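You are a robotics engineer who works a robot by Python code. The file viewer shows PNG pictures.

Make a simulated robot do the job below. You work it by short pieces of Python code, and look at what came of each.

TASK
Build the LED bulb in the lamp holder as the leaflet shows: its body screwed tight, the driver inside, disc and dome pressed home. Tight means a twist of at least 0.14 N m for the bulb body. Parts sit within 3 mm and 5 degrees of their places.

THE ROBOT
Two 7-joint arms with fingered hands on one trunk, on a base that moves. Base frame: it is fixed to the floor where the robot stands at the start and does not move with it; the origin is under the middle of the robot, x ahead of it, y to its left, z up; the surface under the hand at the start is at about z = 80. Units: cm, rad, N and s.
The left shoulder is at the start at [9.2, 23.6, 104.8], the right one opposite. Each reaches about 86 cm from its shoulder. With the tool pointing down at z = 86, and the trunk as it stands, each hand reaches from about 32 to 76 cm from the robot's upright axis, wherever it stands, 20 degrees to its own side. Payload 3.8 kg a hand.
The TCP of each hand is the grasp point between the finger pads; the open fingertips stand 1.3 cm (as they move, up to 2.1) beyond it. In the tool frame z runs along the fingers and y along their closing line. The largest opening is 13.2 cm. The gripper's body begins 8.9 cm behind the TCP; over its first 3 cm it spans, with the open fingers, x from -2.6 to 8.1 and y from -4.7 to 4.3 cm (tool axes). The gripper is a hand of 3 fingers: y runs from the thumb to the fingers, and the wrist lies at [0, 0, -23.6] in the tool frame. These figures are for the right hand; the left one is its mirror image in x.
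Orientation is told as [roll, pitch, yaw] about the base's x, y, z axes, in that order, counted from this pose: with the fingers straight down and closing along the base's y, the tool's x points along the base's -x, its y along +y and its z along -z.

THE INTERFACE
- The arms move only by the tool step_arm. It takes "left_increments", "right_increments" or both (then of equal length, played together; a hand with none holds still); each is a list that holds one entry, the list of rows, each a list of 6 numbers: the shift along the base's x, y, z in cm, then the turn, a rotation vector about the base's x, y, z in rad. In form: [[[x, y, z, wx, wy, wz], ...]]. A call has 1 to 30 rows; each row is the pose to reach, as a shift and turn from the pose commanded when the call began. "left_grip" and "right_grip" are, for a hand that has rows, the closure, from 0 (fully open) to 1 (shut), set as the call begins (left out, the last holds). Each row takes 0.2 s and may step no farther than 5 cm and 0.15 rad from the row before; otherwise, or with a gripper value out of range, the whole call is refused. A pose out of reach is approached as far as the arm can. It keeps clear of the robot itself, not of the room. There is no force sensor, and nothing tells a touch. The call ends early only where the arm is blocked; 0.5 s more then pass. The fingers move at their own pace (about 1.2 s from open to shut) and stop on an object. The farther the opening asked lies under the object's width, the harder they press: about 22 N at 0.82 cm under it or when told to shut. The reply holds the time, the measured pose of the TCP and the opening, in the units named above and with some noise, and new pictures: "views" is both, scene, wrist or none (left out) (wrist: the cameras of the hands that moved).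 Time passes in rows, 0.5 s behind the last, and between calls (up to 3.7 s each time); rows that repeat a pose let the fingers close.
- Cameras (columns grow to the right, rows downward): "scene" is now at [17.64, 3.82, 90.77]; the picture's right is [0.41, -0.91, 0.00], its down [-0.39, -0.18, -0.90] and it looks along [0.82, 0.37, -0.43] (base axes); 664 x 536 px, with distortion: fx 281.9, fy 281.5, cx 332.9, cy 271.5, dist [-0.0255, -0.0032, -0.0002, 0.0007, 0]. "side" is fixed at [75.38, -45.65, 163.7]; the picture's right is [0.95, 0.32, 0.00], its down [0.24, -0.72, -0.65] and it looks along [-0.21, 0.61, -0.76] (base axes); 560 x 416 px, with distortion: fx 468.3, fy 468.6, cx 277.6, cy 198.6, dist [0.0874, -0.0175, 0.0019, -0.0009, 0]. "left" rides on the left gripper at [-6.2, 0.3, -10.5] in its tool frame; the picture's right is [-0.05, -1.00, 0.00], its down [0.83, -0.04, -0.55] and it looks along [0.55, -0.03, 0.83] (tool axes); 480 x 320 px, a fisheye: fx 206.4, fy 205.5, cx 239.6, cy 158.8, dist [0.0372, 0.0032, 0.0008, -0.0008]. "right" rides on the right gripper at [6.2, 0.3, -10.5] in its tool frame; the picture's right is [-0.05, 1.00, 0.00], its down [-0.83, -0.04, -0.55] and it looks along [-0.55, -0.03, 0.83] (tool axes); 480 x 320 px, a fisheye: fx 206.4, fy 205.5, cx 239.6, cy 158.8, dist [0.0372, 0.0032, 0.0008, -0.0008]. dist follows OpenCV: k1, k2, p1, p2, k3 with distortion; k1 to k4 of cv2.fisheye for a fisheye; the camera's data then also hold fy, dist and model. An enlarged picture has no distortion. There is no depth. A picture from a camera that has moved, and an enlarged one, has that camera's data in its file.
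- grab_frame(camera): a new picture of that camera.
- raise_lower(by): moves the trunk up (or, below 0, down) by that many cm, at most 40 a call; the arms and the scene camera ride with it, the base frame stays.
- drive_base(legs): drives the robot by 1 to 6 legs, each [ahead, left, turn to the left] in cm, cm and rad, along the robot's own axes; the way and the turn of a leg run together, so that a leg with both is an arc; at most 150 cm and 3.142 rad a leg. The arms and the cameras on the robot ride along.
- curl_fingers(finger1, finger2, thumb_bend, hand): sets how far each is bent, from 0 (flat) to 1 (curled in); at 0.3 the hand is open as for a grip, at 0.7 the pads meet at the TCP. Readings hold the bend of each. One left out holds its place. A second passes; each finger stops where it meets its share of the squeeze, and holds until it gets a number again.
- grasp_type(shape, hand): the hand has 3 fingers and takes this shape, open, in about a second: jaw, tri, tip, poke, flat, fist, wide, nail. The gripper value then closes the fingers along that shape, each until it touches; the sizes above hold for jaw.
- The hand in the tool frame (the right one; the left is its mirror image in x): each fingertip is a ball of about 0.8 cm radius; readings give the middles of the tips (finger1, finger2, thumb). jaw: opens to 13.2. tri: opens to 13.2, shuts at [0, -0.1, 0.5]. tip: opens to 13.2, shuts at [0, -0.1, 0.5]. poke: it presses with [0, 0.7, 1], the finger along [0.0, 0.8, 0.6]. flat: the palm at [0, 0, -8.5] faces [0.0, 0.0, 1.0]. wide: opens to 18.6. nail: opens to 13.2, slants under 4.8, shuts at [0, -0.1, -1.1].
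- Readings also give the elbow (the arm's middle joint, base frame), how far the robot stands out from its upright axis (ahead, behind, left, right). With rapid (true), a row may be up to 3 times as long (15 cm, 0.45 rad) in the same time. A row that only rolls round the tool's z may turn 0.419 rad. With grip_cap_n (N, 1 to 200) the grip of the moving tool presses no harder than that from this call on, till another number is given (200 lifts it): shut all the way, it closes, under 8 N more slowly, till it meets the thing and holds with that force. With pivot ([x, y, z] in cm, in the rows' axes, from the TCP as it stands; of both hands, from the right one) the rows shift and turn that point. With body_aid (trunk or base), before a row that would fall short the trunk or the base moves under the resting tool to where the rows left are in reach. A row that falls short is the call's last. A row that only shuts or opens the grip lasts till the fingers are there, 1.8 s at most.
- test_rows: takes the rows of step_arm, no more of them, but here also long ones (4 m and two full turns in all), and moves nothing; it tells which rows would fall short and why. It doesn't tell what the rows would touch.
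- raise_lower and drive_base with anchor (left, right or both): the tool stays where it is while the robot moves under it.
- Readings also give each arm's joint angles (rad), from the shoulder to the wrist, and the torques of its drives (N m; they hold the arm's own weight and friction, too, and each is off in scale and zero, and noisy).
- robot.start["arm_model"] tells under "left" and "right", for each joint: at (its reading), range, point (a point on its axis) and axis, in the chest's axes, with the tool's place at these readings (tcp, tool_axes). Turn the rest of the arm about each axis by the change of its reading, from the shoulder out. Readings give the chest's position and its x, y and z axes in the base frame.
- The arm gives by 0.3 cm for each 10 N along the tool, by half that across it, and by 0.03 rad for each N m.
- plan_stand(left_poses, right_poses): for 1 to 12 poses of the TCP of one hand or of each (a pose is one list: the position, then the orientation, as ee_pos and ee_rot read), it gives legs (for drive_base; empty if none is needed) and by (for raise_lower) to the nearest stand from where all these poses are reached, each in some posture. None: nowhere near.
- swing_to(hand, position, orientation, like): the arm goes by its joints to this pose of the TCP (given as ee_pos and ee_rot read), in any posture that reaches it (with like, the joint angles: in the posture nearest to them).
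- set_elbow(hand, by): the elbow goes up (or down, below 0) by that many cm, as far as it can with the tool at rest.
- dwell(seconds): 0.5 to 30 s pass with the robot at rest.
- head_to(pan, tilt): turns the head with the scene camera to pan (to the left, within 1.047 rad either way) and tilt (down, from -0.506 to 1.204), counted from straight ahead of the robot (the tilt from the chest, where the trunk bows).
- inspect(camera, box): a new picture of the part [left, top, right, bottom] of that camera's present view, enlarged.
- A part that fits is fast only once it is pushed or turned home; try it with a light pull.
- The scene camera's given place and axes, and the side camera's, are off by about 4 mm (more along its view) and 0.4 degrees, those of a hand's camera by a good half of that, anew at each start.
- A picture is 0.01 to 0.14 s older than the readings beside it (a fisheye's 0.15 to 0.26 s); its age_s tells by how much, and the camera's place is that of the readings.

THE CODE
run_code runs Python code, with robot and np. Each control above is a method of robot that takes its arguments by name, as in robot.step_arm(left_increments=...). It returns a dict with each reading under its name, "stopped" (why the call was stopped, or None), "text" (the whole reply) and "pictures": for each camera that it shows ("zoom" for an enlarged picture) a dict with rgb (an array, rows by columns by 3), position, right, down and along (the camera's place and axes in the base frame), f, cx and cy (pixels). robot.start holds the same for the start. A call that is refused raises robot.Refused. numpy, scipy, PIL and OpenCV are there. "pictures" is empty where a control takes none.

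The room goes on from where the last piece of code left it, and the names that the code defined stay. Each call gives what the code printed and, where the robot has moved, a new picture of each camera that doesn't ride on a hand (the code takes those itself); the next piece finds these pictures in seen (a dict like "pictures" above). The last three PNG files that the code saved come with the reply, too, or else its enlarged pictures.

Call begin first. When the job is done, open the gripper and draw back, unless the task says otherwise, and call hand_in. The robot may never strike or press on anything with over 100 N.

Request:
begin()

```text
The code runs in /workdir/runs/start0.
time_s: 0.0
left_ee_pos: [37.76, 29.21, 101.31]
left_ee_rot: [0.002, -0.001, -0.001]
left_gripper_width: 13.17
left_shape: jaw
left_bend: [0.3, 0.3, 0.3]
left_fingertips: [[-1.12, 7.43, 0.58], [1.21, 7.33, 0.57], [-0.01, -7.49, 0.38]]
left_joint angles: [1.679, 1.59, -0.466, 2.126, -1.079, 2.011, -0.45]
left_joint torques: [7.47, 5.57, 5.09, -1.44, 0.03, 0.07, -0.04]
left_elbow: [24.08, 51.89, 111.32]
right_ee_pos: [49.39, -6.43, 101.44]
right_ee_rot: [-0.001, -0.001, -0.001]
right_gripper_width: 13.21
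right_shape: jaw
right_bend: [0.3, 0.3, 0.3]
right_fingertips: [[1.22, 7.37, 0.57], [-1.3, 7.42, 0.49], [-0.09, -7.5, 0.38]]
right_joint angles: [2.126, 0.817, -0.908, 1.595, 1.751, -2.011, -0.25]
right_joint torques: [15.95, 4.88, 5.32, 0.44, -0.09, 0.15, 0.07]
right_elbow: [40.16, -31.69, 111.95]
trunk travel left (down, up): [-35.0, 13.2]
robot x, y, heading: [-0.36, 0.22, -0.002]
stands out: [53.9, 28.0, 58.9, 38.9]
chest position: [4.65, 0.06, 104.85]
chest axes: [[0.874, 0.0, -0.4859], [0.0, 1.0, 0.0], [0.4859, 0.0, 0.874]]
head pan, tilt: [0.422, 0.442]
at 0 s; pictures: scene, side
```

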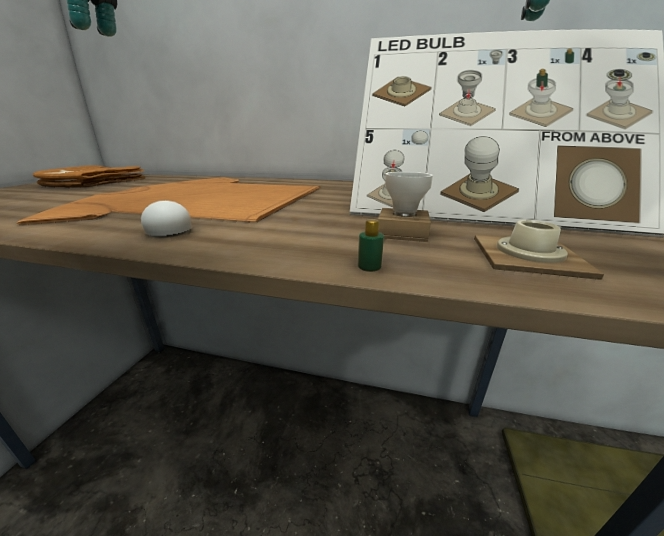

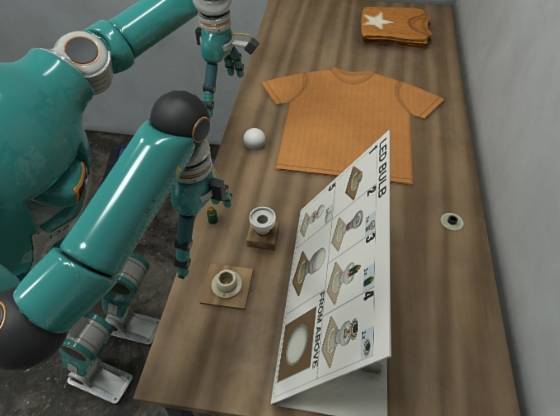

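```python
from PIL import Image
import cv2
def save(p,name):
    Image.fromarray(p['rgb'] if isinstance(p,dict) else p).save(name)
r=robot.inspect(camera='scene',box=[345,20,664,240]); save(r['pictures']['zoom'],'a.png')
print(r['text'])
r=robot.inspect(camera='scene',box=[345,150,620,290]); save(r['pictures']['zoom'],'b.png')
r=robot.inspect(camera='side',box=[180,180,300,320]); save(r['pictures']['zoom'],'c.png')
print({k:v for k,v in r['pictures']['zoom'].items() if k!='rgb'})
print(robot.start.keys())
print(robot.start['arm_model'])
```

```text
1.90 times; it has an f, cx and cy of its own
{'position': array([ 75.38, -45.65, 163.7 ]), 'right': array([0.9468, 0.3217, 0.    ]), 'down': array([ 0.245 , -0.7212, -0.6479]), 'along': array([-0.2084,  0.6135, -0.7617]), 'f': 1393.9, 'cx': 391.2, 'cy': 55.1, 'age_s': 0.114}
dict_keys(['stopped', 'text', 'time_s', 'left_ee_pos', 'left_ee_rot', 'left_gripper_width', 'left_shape', 'left_bend', 'left_fingertips', 'left_joint angles', 'left_joint torques', 'left_elbow', 'right_ee_pos', 'right_ee_rot', 'right_gripper_width', 'right_shape', 'right_bend', 'right_fingertips', 'right_joint angles', 'right_joint torques', 'right_elbow', 'trunk travel left (down, up)', 'robot x, y, heading', 'stands out', 'chest position', 'chest axes', 'head pan, tilt', 'pictures', 'arm_model'])
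{'left': {'at': [1.67883, 1.59069, -0.46548, 2.12599, -1.07861, 2.00992, -0.45064], 'range': [[-1.15192, 2.96706], [-0.40143, 2.56563], [-2.56563, 2.56563], [0.03491, 2.51327], [-2.86234, 2.86234], [-2.00713, 2.00713], [-3.00197, 3.00197]], 'point': [[2.0, 17.39, 0.0], [4.03, 23.62, 2.16], [6.69, 32.42, 5.18], [13.87, 51.77, 14.77], [16.39, 45.68, 22.25], [19.18, 29.19, 33.65], [21.85, 29.19, 28.84]], 'axis': [[0.0, -0.9553, -0.2955], [-0.1078, -0.2938, 0.9498], [-0.2748, -0.9093, -0.3125], [0.9022, -0.1315, -0.4108], [-0.1377, 0.8148, -0.5632], [0.7866, 0.4355, 0.4377], [-0.4862, 0.0, 0.8738]], 'slides': [False, False, False, False, False, False, False], 'tcp': [30.67, 29.19, 13.0], 'tool_axes': [[-0.8738, 0.0, -0.4862], [0.0, 1.0, 0.0], [0.4862, 0.0, -0.8738]]}, 'right': {'at': [2.12668, 0.81751, -0.9067, 1.59488, 1.74969, -2.0101, -0.24888], 'range': [[-1.15192, 2.96706], [-0.40143, 2.56563], [-2.56563, 2.56563], [0.03491, 2.51327], [-2.86234, 2.86234], [-2.00713, 2.00713], [-3.00197, 3.00197]], 'point': [[2.0, -17.39, 0.0], [3.73, -23.37, 2.98], [10.87, -26.63, 8.63], [27.55, -31.67, 23.28], [29.62, -24.25, 29.61], [29.38, -6.5, 39.33], [32.05, -6.5, 34.52]], 'axis': [[0.0, -0.9553, 0.2955], [0.5276, -0.251, -0.8115], [0.7382, -0.3371, 0.5843], [-0.6745, -0.3616, 0.6437], [-0.012, 0.8771, 0.4801], [0.8464, -0.2467, 0.4719], [0.487, -0.0001, -0.8734]], 'slides': [False, False, False, False, False, False, False], 'tcp': [40.89, -6.5, 18.68], 'tool_axes': [[-0.8734, 0.0003, -0.487], [0.0003, 1.0, 0.0], [0.487, -0.0001, -0.8734]]}}
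at 0 s; pictures: a.png, b.png, c.png
```

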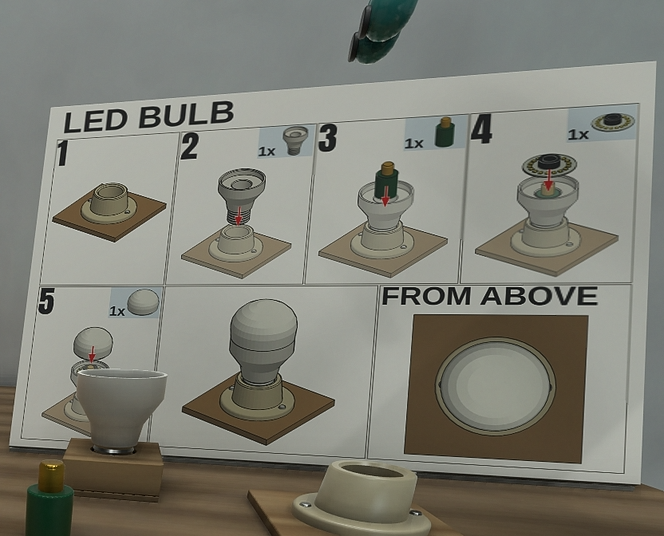

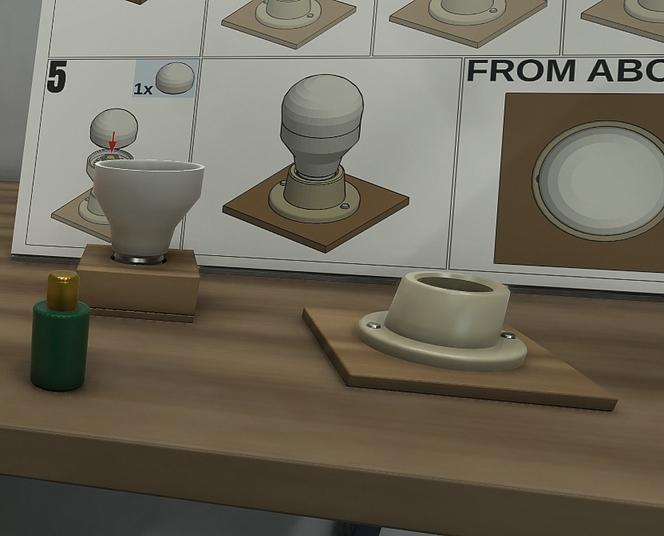

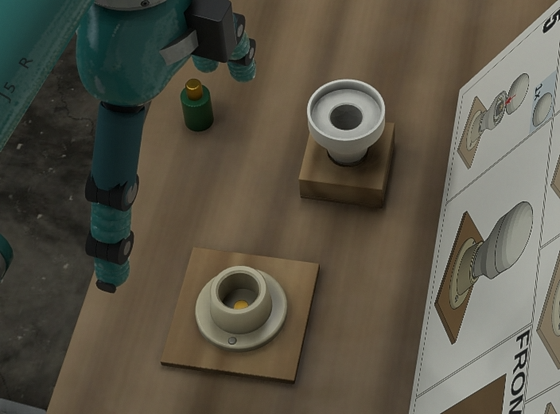

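```python
r=robot.inspect(camera='scene',box=[430,40,580,135]); save(r['pictures']['zoom'],'a.png')
r=robot.inspect(camera='scene',box=[560,40,664,135]); save(r['pictures']['zoom'],'b.png')
r=robot.inspect(camera='side',box=[415,190,490,250]); save(r['pictures']['zoom'],'c.png')
```

```text
at 0 s; pictures: a.png, b.png, c.png
```

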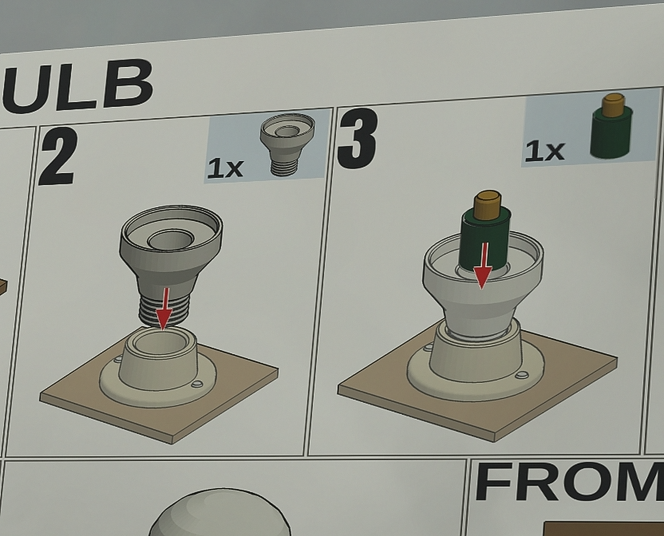

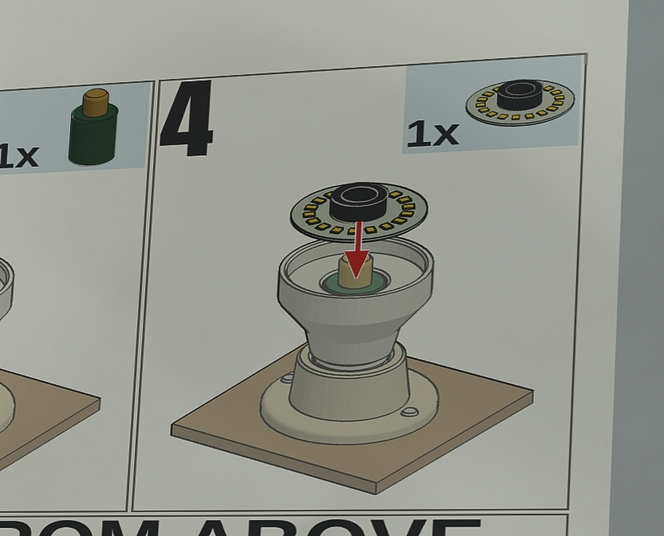

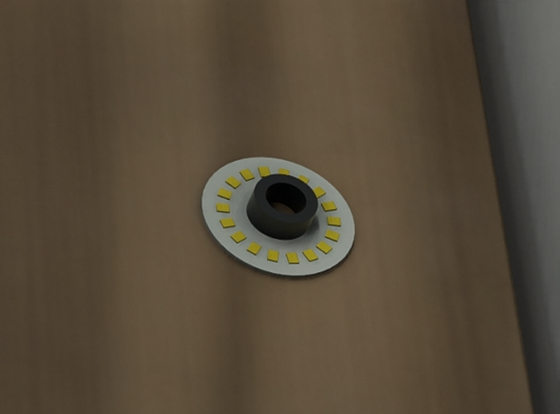

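```python
for c,n in (('left','a.png'),('right','b.png')):
    r=robot.grab_frame(camera=c); save(r['pictures'][c],n)
    print({k:v for k,v in r['pictures'][c].items() if k!='rgb'})
print({k:v for k,v in robot.start['pictures']['scene'].items() if k!='rgb'})
print({k:v for k,v in robot.start['pictures']['side'].items() if k!='rgb'})
r=robot.inspect(camera='scene',box=[120,180,220,250]); save(r['pictures']['zoom'],'c.png')
```

```text
{'position': array([ 44.1 ,  29.5 , 111.84]), 'right': array([ 5.200e-02, -9.987e-01, -8.000e-04]), 'down': array([-0.8312, -0.0438,  0.5542]), 'along': array([-0.5535, -0.0282, -0.8324]), 'f': 206.4, 'cx': 239.6, 'cy': 158.8, 'fy': 205.5, 'dist': array([ 0.0372,  0.0032,  0.0008, -0.0008]), 'model': 'fisheye', 'age_s': 0.243}
{'position': array([ 43.29,  -6.13, 111.8 ]), 'right': array([5.260e-02, 9.986e-01, 3.000e-04]), 'down': array([ 0.8296, -0.0439,  0.5567]), 'along': array([ 0.556 , -0.0291, -0.8307]), 'f': 206.4, 'cx': 239.6, 'cy': 158.8, 'fy': 205.5, 'dist': array([ 0.0372,  0.0032,  0.0008, -0.0008]), 'model': 'fisheye', 'age_s': 0.184}
{'position': array([17.64,  3.82, 90.77]), 'right': array([ 0.4104, -0.9119,  0.    ]), 'down': array([-0.3891, -0.1751, -0.9044]), 'along': array([ 0.8247,  0.3711, -0.4267]), 'f': 281.9, 'cx': 332.9, 'cy': 271.5, 'fy': 281.5, 'dist': array([-0.0255, -0.0032, -0.0002,  0.0007,  0.    ]), 'model': 'radial', 'age_s': 0.05}
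{'position': array([ 75.38, -45.65, 163.7 ]), 'right': array([0.9468, 0.3217, 0.    ]), 'down': array([ 0.245 , -0.7212, -0.6479]), 'along': array([-0.2084,  0.6135, -0.7617]), 'f': 468.3, 'cx': 277.6, 'cy': 198.6, 'fy': 468.6, 'dist': array([ 0.0874, -0.0175,  0.0019, -0.0009,  0.    ]), 'model': 'radial', 'age_s': 0.114}
at 0 s; pictures: a.png, b.png, c.png
```

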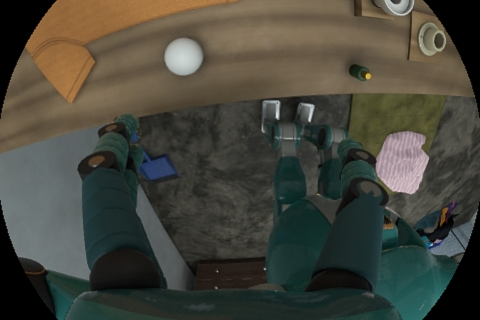

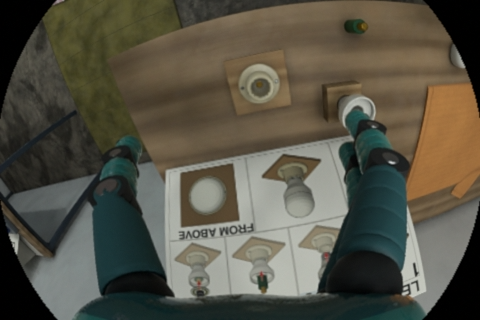

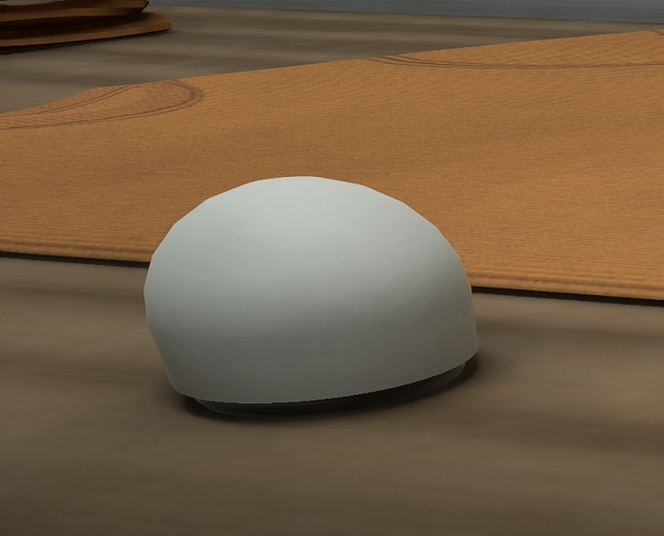

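```python
from scipy.spatial.transform import Rotation as Rot
np.set_printoptions(precision=2,suppress=True,linewidth=150)
def ray(p,uv):
    uv=np.array(uv,float).reshape(-1,1,2)
    K=np.array([[p['f'],0,p['cx']],[0,p.get('fy',p['f']),p['cy']],[0,0,1]])
    m=p.get('model')
    if m=='fisheye': n=cv2.fisheye.undistortPoints(uv,K,np.array(p['dist'],float))
    elif m=='radial': n=cv2.undistortPoints(uv,K,np.array(p['dist'],float))
    else: n=cv2.undistortPoints(uv,K,None)
    n=n.reshape(-1,2)
    d=n[:,:1]*p['right']+n[:,1:]*p['down']+p['along']
    d/=np.linalg.norm(d,axis=1,keepdims=True)
    return d if len(d)>1 else d[0]
def onz(p,uv,z):
    d=ray(p,uv); o=np.array(p['position'])
    if d.ndim==1: return o+d*(z-o[2])/d[2]
    return o+d*((z-o[2])/d[:,2])[:,None]
def proj(p,X):
    X=np.array(X,float).reshape(-1,3)-p['position']
    c=np.stack([X@p['right'],X@p['down'],X@p['along']],1)
    K=np.array([[p['f'],0,p['cx']],[0,p.get('fy',p['f']),p['cy']],[0,0,1]])
    m=p.get('model')
    if m=='fisheye':
        r=np.hypot(c[:,0],c[:,1]); th=np.arctan2(r,c[:,2]); k=p['dist']
        td=th*(1+k[0]*th**2+k[1]*th**4+k[2]*th**6+k[3]*th**8)
        s=td/np.maximum(r,1e-9)
        uv=np.stack([K[0,0]*c[:,0]*s+K[0,2],K[1,1]*c[:,1]*s+K[1,2]],1)
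    else:
        uv,_=cv2.projectPoints(c.reshape(-1,1,3),np.zeros(3),np.zeros(3),K,np.array(p['dist'],float) if m=='radial' else None)
        uv=uv.reshape(-1,2)
    return uv if len(uv)>1 else uv[0]
def tri(*obs):
    A=np.zeros((3,3));b=np.zeros(3);L=[]
    for p,uv in obs:
        d=ray(p,uv);M=np.eye(3)-np.outer(d,d);A+=M;b+=M@p['position'];L.append((M,p['position']))
    x=np.linalg.solve(A,b)
    return x,np.array([np.linalg.norm(M@(x-o)) for M,o in L])
S=robot.start['pictures']['scene'];D=robot.start['pictures']['side']
PL=robot.grab_frame(camera='left')['pictures']['left'];PR=robot.grab_frame(camera='right')['pictures']['right']
print('holder top',tri((S,(538,224)),(D,(227,277)),(PR,(259,86))))
print('body top',tri((S,(408,175)),(D,(262,216))))
print('driver top',tri((S,(372,221)),(D,(211.5,207)),(PR,(364,27)),(PL,(368,76))))
print('dome',tri((S,(166,222)),(D,(254,139)),(PL,(184,56))))
print('leaflet TL',tri((S,(371,38)),(D,(389,131))))
print('leaflet TR',tri((S,(661,30)),(D,(390,357))))
print('leaflet BR',onz(D,(272,403),80), onz(PR,(166,169),80))
print('leaflet BL',onz(S,(350,212),80),onz(D,(303,192),80))
print('disc',onz(D,(452,221),80.2))
print('board', onz(D,[(211,264),(253,268),(246,308),(200,302)],80.6))
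print('table', onz(D,[(135,400),(268,0),(456,0),(520,415),(387,410)],80))
```

```text
holder top (array([50.4 , -3.58, 83.37]), array([0.08, 0.31, 0.24]))
body top (array([52.94, 10.21, 87.1 ]), array([0.24, 0.24]))
driver top (array([41.14, 10.79, 84.45]), array([0.25, 0.45, 0.16, 0.14]))
dome (array([40.86, 37.53, 81.4 ]), array([0.19, 0.28, 0.37]))
leaflet TL (array([ 73.73,  22.12, 106.51]), array([0.05, 0.05]))
leaflet TR (array([ 81.1 , -19.19, 106.25]), array([0.03, 0.03]))
leaflet BR [ 66.17 -21.43  80.  ] [ 66.26 -22.06  80.  ]
leaflet BL [60.29 19.97 80.  ] [57.53 25.65 80.  ]
disc [91.39 27.94 80.2 ]
board [[45.29 -0.01 80.6 ]
 [53.88  1.86 80.6 ]
 [55.79 -6.96 80.6 ]
 [46.83 -8.6  80.6 ]]
table [[ 44.03 -28.19  80.  ]
 [ 19.07 109.46  80.  ]
 [ 82.64 129.65  80.  ]
 [105.18  -9.49  80.  ]
 [ 84.68 -16.16  80.  ]]
at 0 s; pictures: none, as the robot has not moved
```

```python
def zoom(cam,box):
    return robot.inspect(camera=cam,box=[int(round(b)) for b in box])['pictures']['zoom']
def zoomat(p,cam,X,half):
    u,v=proj(p,X); h,w=p['rgb'].shape[:2]
    hx=half*w/h
    b=[max(0,u-hx),max(0,v-half),min(w,u+hx),min(h,v+half)]
    return zoom(cam,b)
Z1=zoomat(S,'scene',[52.9,10.2,84.5],45);Z2=zoomat(D,'side',[52.9,10.2,85],35)
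Z3=zoomat(S,'scene',[50.4,-3.6,82],45);Z4=zoomat(D,'side',[50.4,-3.6,82],35)
save(np.hstack([Z1['rgb'],Z3['rgb']]),'a.png');save(np.hstack([Z2['rgb'],Z4['rgb']]),'b.png')
Z5=zoomat(PR,'right',[50.4,-3.6,82],30);save(Z5,'c.png')
for z in (Z1,Z2,Z3,Z4,Z5): print(z['rgb'].shape,{k:v for k,v in z.items() if k!='rgb'})
```

```text
(536, 664, 3) {'position': array([17.64,  3.82, 90.77]), 'right': array([ 0.41, -0.91,  0.  ]), 'down': array([-0.39, -0.18, -0.9 ]), 'along': array([ 0.82,  0.37, -0.43]), 'f': 1654.1, 'cx': -88.7, 'cy': 715.1, 'age_s': 0.05}
(414, 560, 3) {'position': array([ 75.38, -45.65, 163.7 ]), 'right': array([0.95, 0.32, 0.  ]), 'down': array([ 0.24, -0.72, -0.65]), 'along': array([-0.21,  0.61, -0.76]), 'f': 2773.0, 'cx': 372.0, 'cy': 62.6, 'age_s': 0.114}
(536, 664, 3) {'position': array([17.64,  3.82, 90.77]), 'right': array([ 0.41, -0.91,  0.  ]), 'down': array([-0.39, -0.18, -0.9 ]), 'along': array([ 0.82,  0.37, -0.43]), 'f': 1603.8, 'cx': -830.7, 'cy': 469.6, 'age_s': 0.05}
(414, 560, 3) {'position': array([ 75.38, -45.65, 163.7 ]), 'right': array([0.95, 0.32, 0.  ]), 'down': array([ 0.24, -0.72, -0.65]), 'along': array([-0.21,  0.61, -0.76]), 'f': 2775.7, 'cx': 580.8, 'cy': -283.9, 'age_s': 0.114}
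(480, 480, 3) {'position': array([ 43.29,  -6.13, 111.8 ]), 'right': array([0.05, 1.  , 0.  ]), 'down': array([ 0.83, -0.04,  0.56]), 'along': array([ 0.56, -0.03, -0.83]), 'f': 991.1, 'cx': 128.2, 'cy': 627.3, 'age_s': 0.184}
at 0 s; pictures: a.png, b.png, c.png
```

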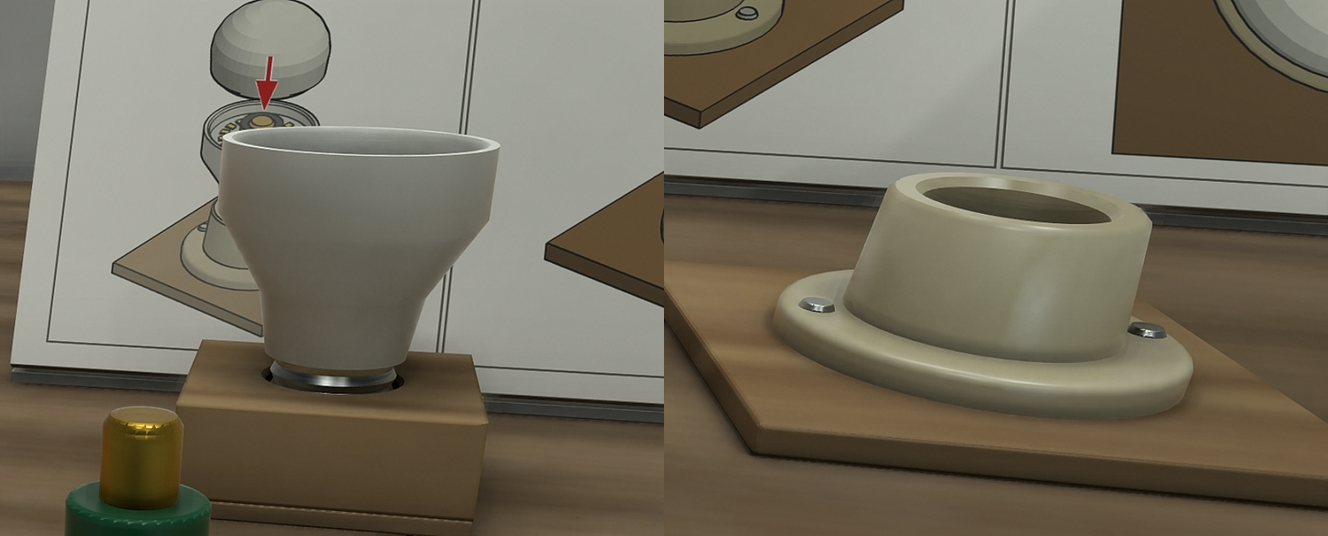

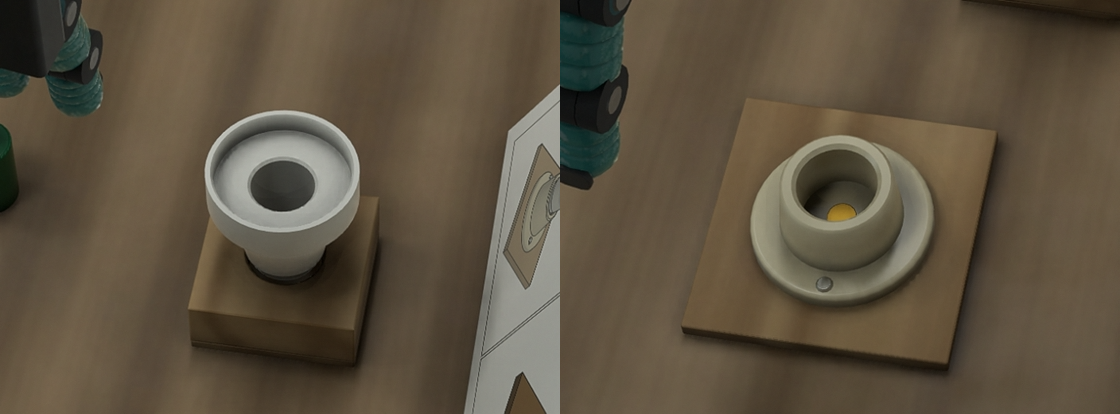

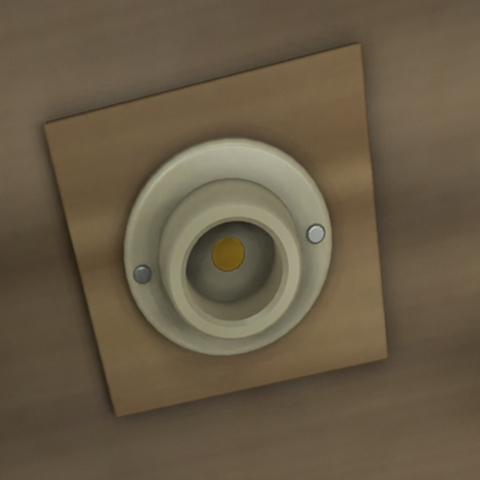

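```python
from scipy.optimize import least_squares
def circ(c,r,n=180):
    t=np.linspace(0,2*np.pi,n);return np.stack([c[0]+r*np.cos(t),c[1]+r*np.sin(t),np.full(n,c[2])],1)
def pdist(P,q):
    a=P[:-1];b=P[1:];ab=b-a;t=np.clip(((q-a)*ab).sum(1)/np.maximum((ab*ab).sum(1),1e-12),0,1)
    dv=q-(a+ab*t[:,None]);i=np.argmin((dv*dv).sum(1))
    return np.hypot(*dv[i])*np.sign(ab[i,0]*dv[i,1]-ab[i,1]*dv[i,0])
def fitcirc(obs,x0,fix={}):
    fr=[i for i in range(4) if i not in fix]
    def full(x):
        y=np.array(x0,float);y[fr]=x
        for k,v in fix.items(): y[k]=v
        return y
    def res(x):
        y=full(x);o=[]
        for p,pts in obs:
            P=proj(p,circ(y[:3],y[3]));sc=np.linalg.norm(y[:3]-p['position'])/p['f']
            o+=[pdist(P,np.array(q,float))*sc for q in pts]
        return np.array(o)
    s=least_squares(res,np.array(x0,float)[fr],diff_step=1e-5)
    return full(s.x),res(s.x)
bz2=(Z2,[(205,170),(360,171),(283,110),(283,231)]);bz1=(Z1,[(222,138),(499,147),(360,126),(360,156)])
print(fitcirc([bz1,bz2],[52.9,10.2,87.1,2.8]))
h4=(Z4,[(235,179),(317,175),(276,143),(276,210)]);h3=(Z3,[(252,188),(447,216)]);h5=(Z5,[(187,269),(284,269),(235,216),(235,321)])
print(fitcirc([h4,h3,h5],[50.4,-3.6,83.4,1.4]))
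print(fitcirc([h4,h5],[50.4,-3.6,83.4,1.4]))
print(fitcirc([h3,h5],[50.4,-3.6,83.4,1.4]))
print('screws',tri((Z5,(141,273)),(Z4,(264,283)),(Z3,(483,327))),tri((Z5,(316,233)),(Z3,(152,302))))
print('contact',tri((Z5,(228,254)),(Z4,(282,216))))
print('corner',tri((Z5,(46,124)),(Z4,(122,326))),tri((Z5,(360,44)),(Z4,(187,99)),),tri((Z5,(387,357)),(Z4,(437,129))))
# body profile from Z1
def profile(p,c,pts):
    out=[]
    for uv in pts:
        d=ray(p,uv);o=p['position'];t=((np.array(c[:2])-o[:2])@d[:2])/(d[:2]@d[:2]);X=o+t*d
        out.append((np.hypot(*(X[:2]-c[:2])),X[2]))
    return np.array(out)
c=fitcirc([bz1,bz2],[52.9,10.2,87.1,2.8])[0]
print(profile(Z1,c,[(222,138),(222,210),(261,290),(266,354),(272,372),(499,147),(489,220),(426,298),(407,360),(397,378)]))
```

```text
(array([53.05, 10.19, 87.11,  2.77]), array([-0.07,  0.2 , -0.06,  0.06, -0.08, -0.01,  0.08, -0.19]))
(array([50.38, -3.47, 83.4 ,  1.4 ]), array([ 0.01, -0.06,  0.1 , -0.3 ,  0.07,  0.25, -0.  , -0.09, -0.14,  0.17]))
(array([50.4 , -3.55, 83.88,  1.34]), array([-0.01,  0.03, -0.05, -0.07, -0.01, -0.03,  0.06,  0.04]))
(array([50.55, -3.56, 83.24,  1.41]), array([-0.03,  0.09, -0.12,  0.01,  0.  ,  0.03]))
screws (array([50.89, -6.13, 81.23]), array([0.12, 0.11, 0.11])) (array([50.15, -1.03, 81.12]), array([0.08, 0.08]))
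contact (array([50.5 , -3.61, 81.52]), array([0.05, 0.05]))
corner (array([46.87, -8.69, 80.67]), array([0.08, 0.08])) (array([45.38, -0.05, 80.95]), array([0.07, 0.07])) (array([54.07,  1.52, 80.99]), array([0.01, 0.01]))
[[ 2.45 87.04]
 [ 2.34 85.63]
 [ 1.41 84.03]
 [ 1.19 82.69]
 [ 1.03 82.31]
 [ 2.92 87.02]
 [ 2.93 85.64]
 [ 1.93 84.03]
 [ 1.71 82.73]
 [ 1.55 82.34]]
at 0 s; pictures: none, as the robot has not moved
```

```python
R0=np.diag([-1.,1,-1])
ST={'r':robot.start}
def rd(): return ST['r']
def meas(h,r=None):
    r=r or rd();return np.array(r[h+'_ee_pos'],float),Rot.from_euler('xyz',r[h+'_ee_rot'])
CMD={h:list(meas(h)) for h in('left','right')}
CMD['left'][1]=Rot.identity();CMD['right'][1]=Rot.identity()
def show(h,r=None):
    r=r or rd()
    print(h,'t',r['time_s'],'pos',np.array(r[h+'_ee_pos']),'rot',r[h+'_ee_rot'],'w',r[h+'_gripper_width'],'q',np.array(r[h+'_joint angles']),'tq',np.array(r[h+'_joint torques']),'stop',r['stopped'])
def Yaw(a): return Rot.from_euler('z',a)
def rows_to(h,pos=None,R=None,step=2.0,astep=0.12,dyaw=None,hold=0):
    p0,Ra=CMD[h]
    dp=np.zeros(3) if pos is None else np.array(pos,float)-p0
    w=np.zeros(3) if R is None else (R*Ra.inv()).as_rotvec()
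    if dyaw is not None: w=np.array([0,0,dyaw])
    n=int(max(1,np.ceil(np.linalg.norm(dp)/step-1e-6),np.ceil(np.linalg.norm(w)/astep-1e-6)))
    return dp,w,n
def go(h,pos=None,R=None,grip=None,step=2.0,astep=0.12,dyaw=None,hold=0,cap=None,quiet=False,**kw):
    dp,w,n=rows_to(h,pos,R,step,astep,dyaw)
    mx=min(30-hold,int(3.0/max(np.linalg.norm(w)/n,1e-6)))
    done=0
    while done<n:
        k=min(mx,n-done)
        rows=[list(np.r_[dp*(i+1)/n,w*(i+1)/n]) for i in range(k)]
        if done+k==n: rows+= [rows[-1]]*hold
        a={h+'_increments':[[[float(x) for x in r_] for r_ in rows]]}
        if grip is not None: a[h+'_grip']=float(grip)
        if cap is not None: a['grip_cap_n']=cap
        r=robot.step_arm(**a,**kw);ST['r']=r
        CMD[h]=[CMD[h][0]+dp*k/n,Rot.from_rotvec(w*k/n)*CMD[h][1]]
        done+=k
        if r['stopped']:
            print('STOPPED',r['stopped']);print(r['text']);CMD[h]=list(meas(h));break
    if not quiet: show(h)
    return r
def settle(s=0.5):
    ST['r']=robot.dwell(seconds=s);return rd()
def grab(c): return robot.grab_frame(camera=c)['pictures'][c]
r=go('right',[50.4,-3.5,96],Yaw(0))
print(r['text'])
CAL=[]
def calshot(h='right',X=[50.45,-3.55,81.5],half=55):
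    r=settle();P=grab(h);Z=zoomat(P,h,X,half);CAL.append((r,P,Z));return Z
Z=calshot();save(CAL[-1][1],'a.png');save(Z,'b.png')
```

```text
right t 1.3 pos [50.52 -3.54 95.84] rot [-0.003, -0.001, -0.001] w 13.21 q [ 2.16  0.8  -1.14  1.59  1.76 -1.79 -0.26] tq [15.86  4.18  5.5   0.29 -0.17  0.24  0.16] stop None
time_s: 1.3
left_ee_pos: [37.76, 29.2, 101.33]
left_ee_rot: [0.002, -0.001, -0.001]
left_gripper_width: 13.17
left_shape: jaw
left_bend: [0.3, 0.3, 0.3]
left_fingertips: [[-1.12, 7.43, 0.58], [1.21, 7.33, 0.57], [-0.01, -7.49, 0.38]]
left_joint angles: [1.667, 1.587, -0.457, 2.128, -1.082, 2.011, -0.45]
left_joint torques: [7.13, 5.64, 5.3, -1.34, -0.01, 0.02, -0.05]
left_elbow: [24.08, 51.89, 111.32]
right_ee_pos: [50.52, -3.54, 95.84]
right_ee_rot: [-0.003, -0.001, -0.001]
right_gripper_width: 13.21
right_shape: jaw
right_bend: [0.3, 0.3, 0.3]
right_fingertips: [[1.22, 7.37, 0.57], [-1.3, 7.42, 0.49], [-0.09, -7.5, 0.38]]
right_joint angles: [2.162, 0.801, -1.14, 1.592, 1.761, -1.794, -0.26]
right_joint torques: [15.86, 4.18, 5.5, 0.29, -0.17, 0.24, 0.16]
right_elbow: [40.12, -30.63, 112.58]
right joints allow a turn about the tool's z of: [3.316, -2.618]
trunk travel left (down, up): [-35.0, 13.2]
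robot x, y, heading: [-0.36, 0.22, -0.002]
stands out: [54.9, 28.0, 58.9, 37.3]
chest position: [4.63, -0.0, 105.03]
chest axes: [[0.8749, 0.0, -0.4843], [0.0, 1.0, 0.0001], [0.4843, -0.0001, 0.8749]]
head pan, tilt: [0.422, 0.442]
at 2 s; pictures: scene, side, a.png, b.png
```

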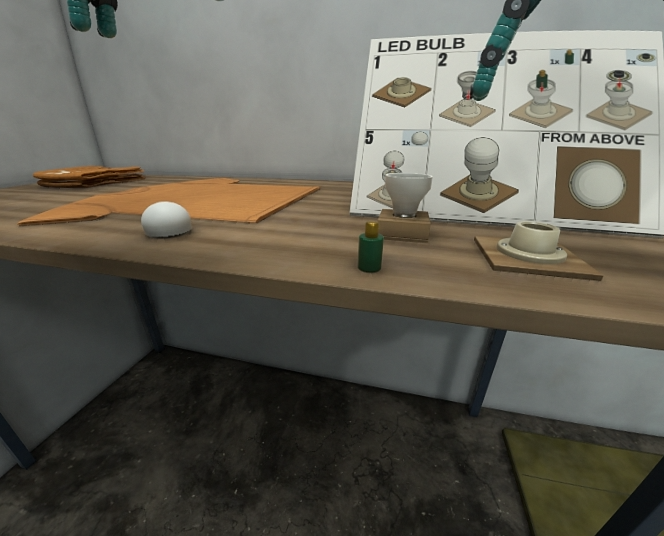

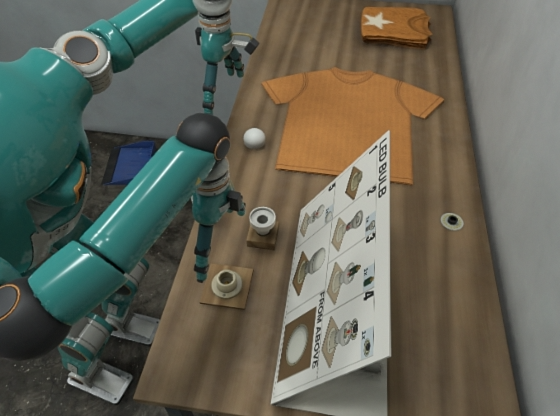

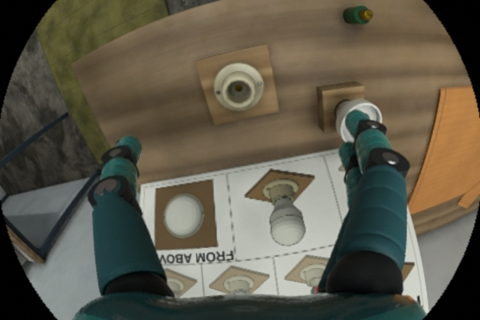

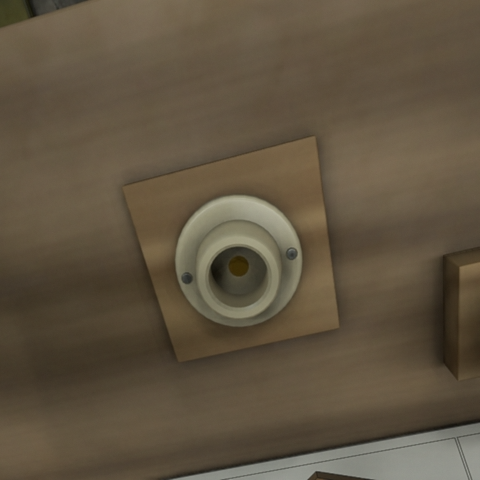

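```python
CAL=[]
Z=calshot(half=40);show('right')
for dy,z in ((1.3,96),(1.3,96),(-3.9,96),(-1.3,96),(2.6,96)):
    go('right',[50.4,-3.5,z],dyaw=dy,astep=0.3,quiet=True);Z=calshot(half=40);show('right')
ims=[c[2]['rgb'] for c in CAL]
save(np.vstack([np.hstack(ims[:3]),np.hstack(ims[3:6])]),'a.png')
for r,P,Z in CAL:
    p,R=meas('right',r);M=R.as_matrix()@R0
    print(M.T@(P['position']-p),M.T@P['along'],M.T@P['right'])
```

```text
right t 2.3 pos [50.52 -3.51 95.83] rot [-0.001, -0.001, -0.001] w 13.21 q [ 2.16  0.8  -1.14  1.59  1.76 -1.79 -0.26] tq [16.    5.13  5.17  0.27 -0.1   0.27 -0.03] stop None
right t 4.4 pos [50.55 -3.52 95.84] rot [-0.001, -0.003, 1.301] w 13.21 q [ 2.15  0.8  -1.12  1.59  1.75 -1.8  -1.56] tq [16.4   4.43  5.51  0.37 -0.09  0.21  0.06] stop None
right t 6.3 pos [50.54 -3.54 95.86] rot [0.001, -0.002, 2.598] w 13.21 q [ 2.16  0.8  -1.12  1.59  1.76 -1.81 -2.86] tq [16.34  5.45  5.7   0.36 -0.12  0.16  0.12] stop None
right t 10.4 pos [50.44 -3.56 95.92] rot [0.0, -0.001, -1.302] w 13.21 q [ 2.36  0.85 -1.45  1.6   1.93 -1.59  0.98] tq [15.44  5.27  5.39 -0.9  -0.14  0.2   0.02] stop None
right t 12.4 pos [50.56 -3.59 95.92] rot [-0.001, -0.003, -2.601] w 13.21 q [ 2.46  0.86 -1.57  1.59  2.01 -1.52  2.25] tq [15.1   4.07  5.66 -1.03 -0.13  0.19  0.04] stop None
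right t 15.1 pos [50.45 -3.5  95.99] rot [0.001, 0.0, 0.0] w 13.21 q [ 2.29  0.84 -1.31  1.59  1.87 -1.68 -0.29] tq [16.27  4.45  5.62 -0.04 -0.07  0.24  0.08] stop None
[  6.19   0.25 -10.55] [-0.55 -0.03  0.83] [-0.05  1.   -0.  ]
[  6.3    0.29 -10.56] [-0.55 -0.03  0.83] [-0.05  1.   -0.  ]
[  6.34   0.2  -10.45] [-0.56 -0.03  0.83] [-0.05  1.    0.  ]
[  6.27   0.44 -10.45] [-0.55 -0.03  0.83] [-0.05  1.   -0.  ]
[  6.29   0.26 -10.41] [-0.55 -0.03  0.83] [-0.05  1.    0.  ]
[  6.16   0.18 -10.54] [-0.56 -0.03  0.83] [-0.05  1.   -0.  ]
at 15 s; pictures: scene, side, a.png
```

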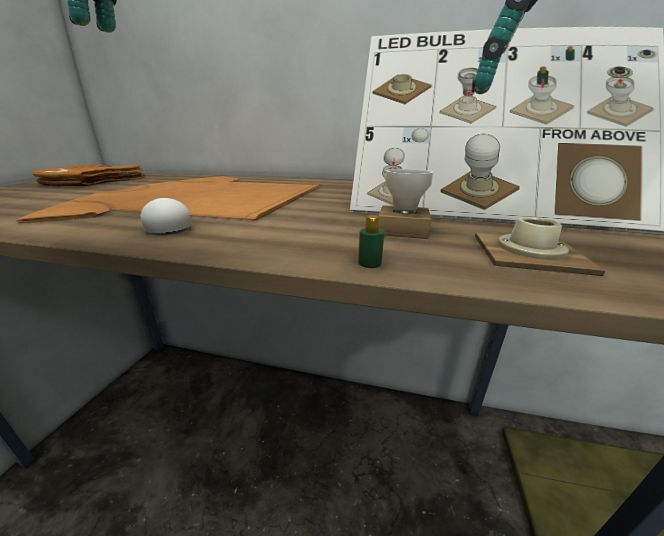

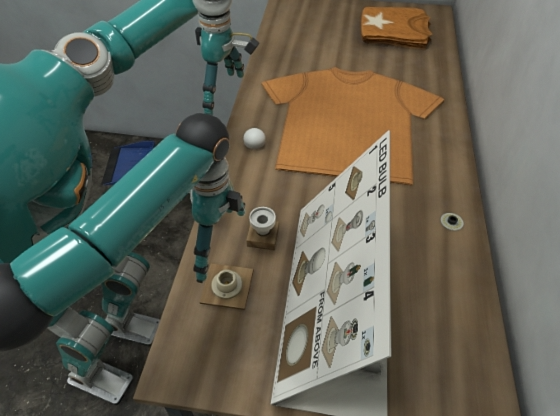

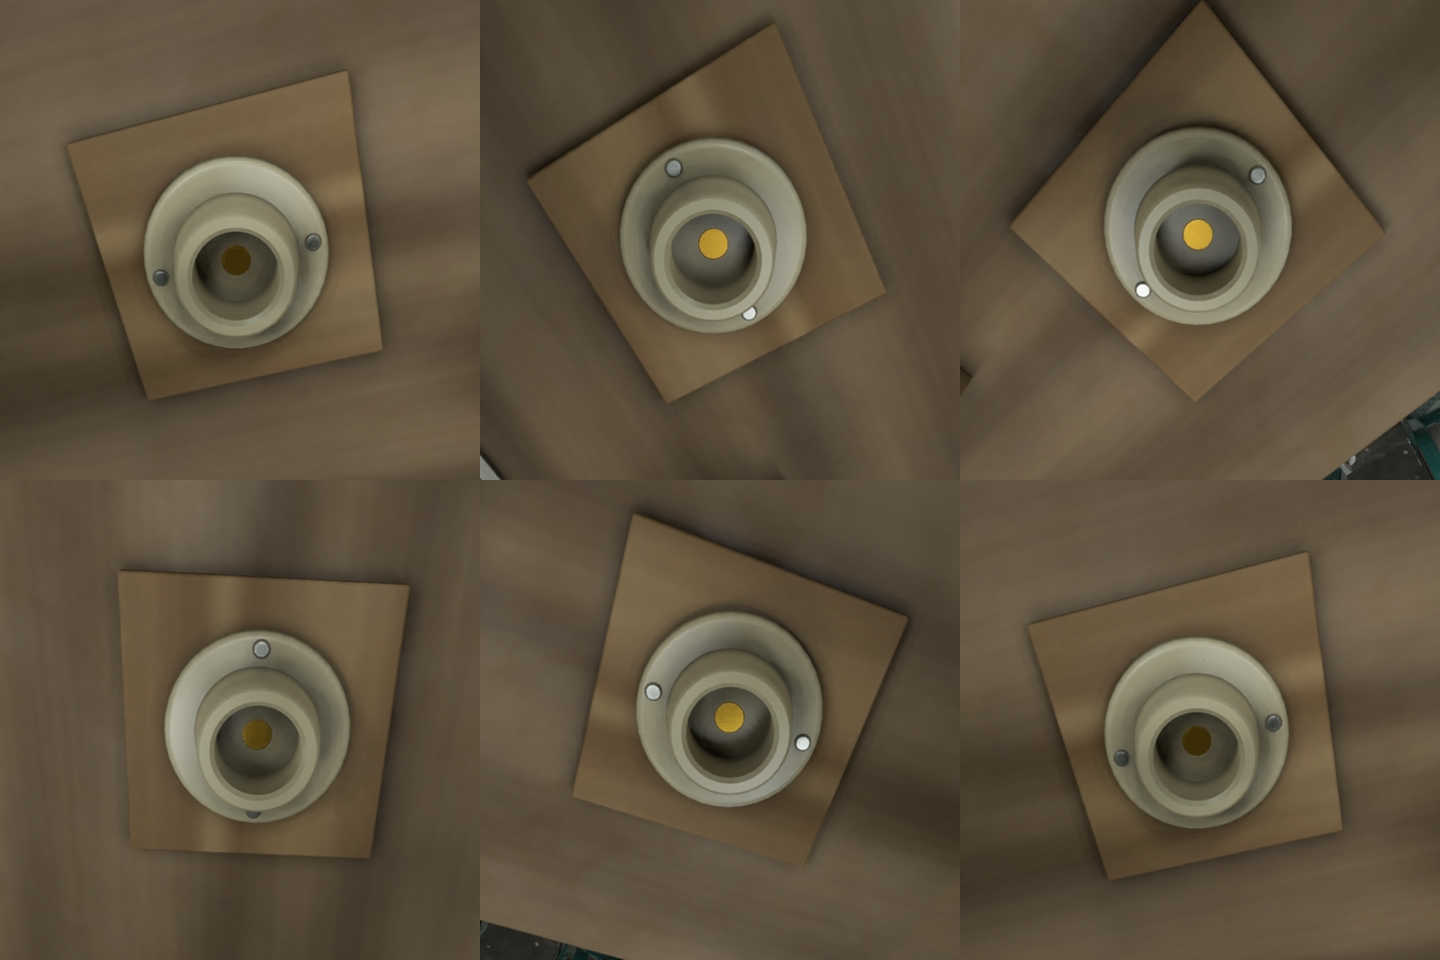

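```python
pts=[[(236.5,260),(68,144),(347,71),(382,349),(149,400),(160.5,277.5),(313,241.5)],
[(233.5,243.5),(48,179),(295,22),(405,293),(188,403),(193.5,168),(269.5,313.5)],
[(238,234.5),(50,227),(425,231),(235,402),(298,175),(183,290)],
[(257,254.5),(119,91),(409,106),(371,378),(131,368),(261.5,169)],
[(249.5,237.5),(154,34),(428,138),(324,386),(92,316),(173,211.5),(323,263)],
[(237,260.5),(69,145),(348,72),(382,349),(149,400),(161,278),(313.5,242)]]
X0=np.array([[50.5,-3.6,81.4],[46.87,-8.69,80.7],[45.38,-0.05,80.7],[54.07,1.52,80.7],[55.6,-7.1,80.7],[50.89,-6.13,81.3],[50.15,-1.03,81.3]])
OBS=[]
for i,(c,pp) in enumerate(zip(CAL,pts)):
    U=proj(c[2],X0)
    for q in pp:
        j=np.argmin(np.linalg.norm(U-q,axis=1));OBS.append((i,j,np.array(q,float)))
def corr(p,e):
    M=np.stack([p['right'],p['down'],p['along']],1);q=dict(p)
    q['position']=p['position']+M@e[:3];M2=M@Rot.from_rotvec(e[3:6]).as_matrix()
    q['right'],q['down'],q['along']=M2.T;return q
def res(x):
    e=x[:6];X=x[6:27].reshape(-1,3);dn=x[27:].reshape(-1,6);o=[]
    cams=[corr(corr(c[2],e),dn[i]) for i,c in enumerate(CAL)]
    for i,j,q in OBS: o+=list((proj(cams[i],X[j])-q)/0.7)
    o+=list(e[:3]/0.25)+list(e[3:]/0.004)+list((dn[:,:3]/0.05).ravel())+list((dn[:,3:]/0.0015).ravel())
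    return np.array(o)
s=least_squares(res,np.r_[np.zeros(6),X0.ravel(),np.zeros(36)])
ER=s.x[:6];print(ER[:3],ER[3:]*1000);print(s.x[6:27].reshape(-1,3));print(s.x[27:].reshape(-1,6)*[1,1,1,1000,1000,1000]);print(np.std(s.fun[:2*len(OBS)])*0.7)
cov=np.linalg.inv(s.jac.T@s.jac);print(np.sqrt(np.diag(cov))[:9]*[1,1,1,1000,1000,1000,1,1,1])
print(s.x[9:21].reshape(-1,3).mean(0))
hin=[[(193,279),(278,279),(235,231),(235,323)],[(190,260),(276,260),(233,213),(233,306)],[(196,250),(282,250),(239,203),(239,296)],[(215,271),(300,271),(257,224),(257,317)]]
print(fitcirc([(corr(CAL[i][2],ER),hin[i]) for i in range(4)],[50.5,-3.6,83.4,1.4]))
```

```text
[-0.05 -0.   -0.01] [ 5.82 -1.15 -0.66]
[[50.85 -3.71 79.54]
 [46.97 -9.25 78.59]
 [45.34  0.16 78.78]
 [54.68  1.79 78.83]
 [56.37 -7.59 78.76]
 [51.32 -6.45 79.59]
 [50.36 -0.97 79.58]]
[[ 0.01 -0.01 -0.02  0.61  0.01  0.24]
 [-0.06  0.04  0.02 -1.24 -0.9  -2.16]
 [ 0.04  0.01 -0.02 -0.    0.69  0.95]
 [-0.04 -0.02  0.04  0.33 -1.25  0.04]
 [ 0.02  0.02 -0.04  0.14  0.36  0.71]
 [ 0.03 -0.04  0.03  0.97  0.93  0.12]]
0.38267517214115027
[0.08 0.25 0.25 3.06 3.06 3.66 0.03 0.03 1.15]
[50.84 -3.72 78.74]
(array([50.85, -3.72, 81.82,  1.44]), array([-0.01, -0.06, -0.02,  0.12, -0.15,  0.07,  0.12, -0.02, -0.01, -0.1 ,  0.  ,  0.03, -0.1 ,  0.  ,  0.06,  0.06]))
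at 15 s; pictures: none, as the robot has not moved
```

```python
for p_ in ([50.4,-10.5,90],[45,-3.5,90],[50.4,2.5,97],[55,-3.5,94]):
    go('right',p_,quiet=True);Z=calshot(half=45,X=[50.7,-3.65,81.2]);show('right')
ims=[c[2]['rgb'] for c in CAL[6:]]
save(np.vstack([np.hstack(ims[:2]),np.hstack(ims[2:4])]),'a.png')
```

```text
right t 17.0 pos [ 50.56 -10.63  90.02] rot [0.001, -0.001, 0.0] w 13.21 q [ 2.14  1.03 -1.32  1.77  1.78 -1.6  -0.35] tq [15.33  4.09  5.78 -0.38 -0.09  0.14  0.09] stop None
right t 18.9 pos [45.03 -3.41 90.01] rot [0.003, -0.001, 0.0] w 13.21 q [ 2.17  0.88 -1.32  1.87  1.79 -1.58 -0.09] tq [14.54  5.2   5.86 -0.15 -0.13  0.23  0.01] stop None
right t 21.0 pos [50.52  2.53 97.04] rot [0.001, -0.001, 0.0] w 13.21 q [ 2.33  0.66 -1.3   1.43  1.86 -1.7  -0.26] tq [16.44  5.96  5.49 -0.26 -0.13  0.23  0.07] stop None
right t 22.8 pos [55.2  -3.56 93.91] rot [0.001, -0.001, 0.0] w 13.21 q [ 2.23  0.77 -1.33  1.4   1.8  -1.67 -0.43] tq [17.59  4.66  5.68  0.47 -0.09  0.16  0.02] stop None
at 23 s; pictures: scene, side, a.png
```

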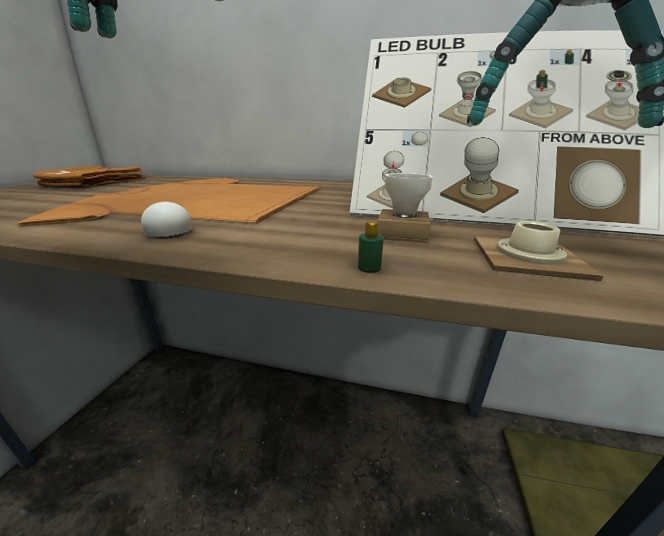

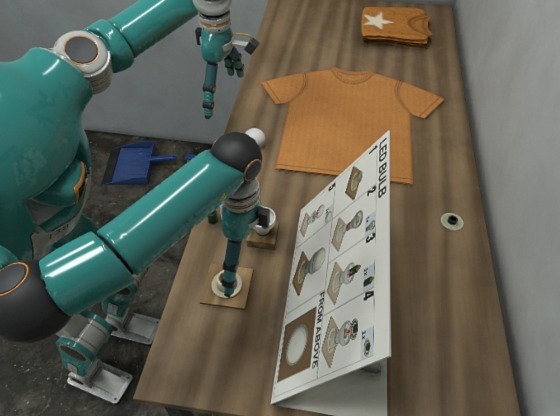

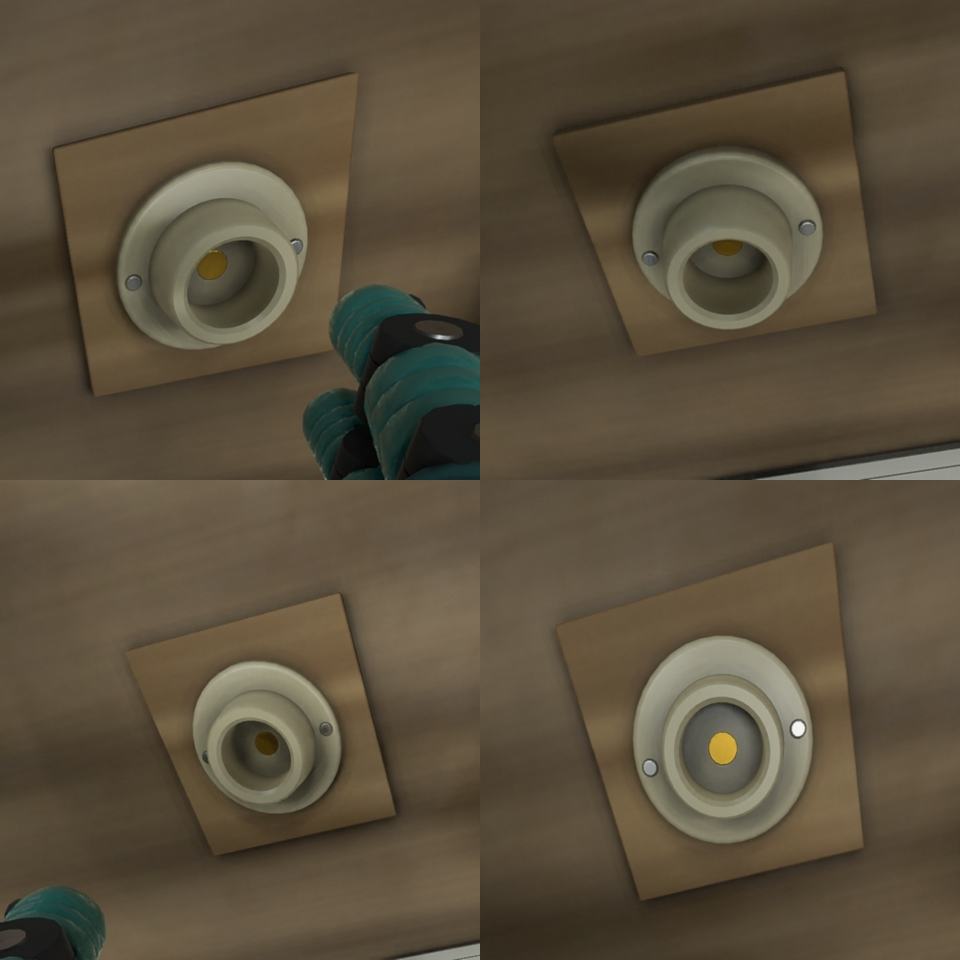

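```python
pts+=[[(212,264.5),(54,149),(357,73),(94,396),(133.5,282.5),(296,246)],
[(73,136),(365,71),(397,314),(158,356),(170,258.5),(327.5,228)],
[(266.5,263),(127,171),(341,113),(396,335),(215,375),(326,249)],
[(243,268.5),(76,147),(353,63),(384,368),(161,420),(170,287.5),(318,249)]]
OBS=[]
for i,(c,pp) in enumerate(zip(CAL,pts)):
    U=proj(c[2],X0)
    for q in pp:
        j=np.argmin(np.linalg.norm(U-q,axis=1));OBS.append((i,j,np.array(q,float)))
s=least_squares(res,np.r_[np.zeros(6),X0.ravel(),np.zeros(60)])
ER=s.x[:6];print(ER[:3],ER[3:]*1000);print(s.x[6:27].reshape(-1,3));print(s.x[27:].reshape(-1,6)*[1,1,1,1000,1000,1000]);print(np.std(s.fun[:2*len(OBS)])*0.7)
cov=np.linalg.inv(s.jac.T@s.jac);print(np.sqrt(np.diag(cov))[:9]*[1,1,1,1000,1000,1000,1,1,1])
XH=s.x[6:27].reshape(-1,3)
hin=[[(193,279),(278,279),(235,231),(235,323)],[(190,260),(276,260),(233,213),(233,306)],[(196,250),(282,250),(239,203),(239,296)],[(215,271),(300,271),(257,224),(257,317)]]
DN=s.x[27:].reshape(-1,6)
cc=lambda i: corr(corr(CAL[i][2],ER),DN[i])
print(fitcirc([(cc(i),hin[i]) for i in range(4)]+[(cc(9),[(199,272),(286,272),(242,222),(242,326)]),(cc(7),[(201,278),(298,278),(248,239),(248,314)])],[50.5,-3.6,83.4,1.4]))
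```

```text
[-0.12  0.32  0.2 ] [ 3.26 -0.11  1.29]
[[50.83 -3.67 81.46]
 [47.23 -8.79 80.64]
 [45.72 -0.07 80.75]
 [54.4   1.43 80.84]
 [55.95 -7.27 80.73]
 [51.26 -6.22 81.49]
 [50.38 -1.13 81.52]]
[[ 0.04 -0.01 -0.01  0.68  0.7   0.6 ]
 [-0.04  0.05  0.04 -1.56 -0.58 -1.78]
 [ 0.04  0.01 -0.01 -0.15  0.52  1.07]
 [-0.02 -0.03  0.04  0.83 -0.87  0.39]
 [ 0.02  0.   -0.04  0.45  0.23  0.74]
 [ 0.07 -0.05  0.05  1.02  1.66  0.5 ]
 [-0.08  0.03 -0.03 -0.2  -1.09 -0.21]
 [-0.06  0.   -0.06 -0.3  -1.47  0.14]
 [ 0.01  0.05  0.02 -1.14  0.46 -1.04]
 [ 0.02 -0.04 -0.01  0.83  0.43 -0.23]]
0.4218432242400277
[0.06 0.15 0.21 2.32 2.59 2.92 0.02 0.02 0.27]
(array([50.84, -3.67, 83.53,  1.35]), array([-0.02, -0.07, -0.  ,  0.07, -0.05, -0.05,  0.  ,  0.04, -0.08, -0.04, -0.02,  0.03, -0.02, -0.1 ,  0.04,  0.04, -0.01, -0.01, -0.  ,  0.13,
        0.05,  0.1 ,  0.03, -0.07]))
at 23 s; pictures: none, as the robot has not moved
```

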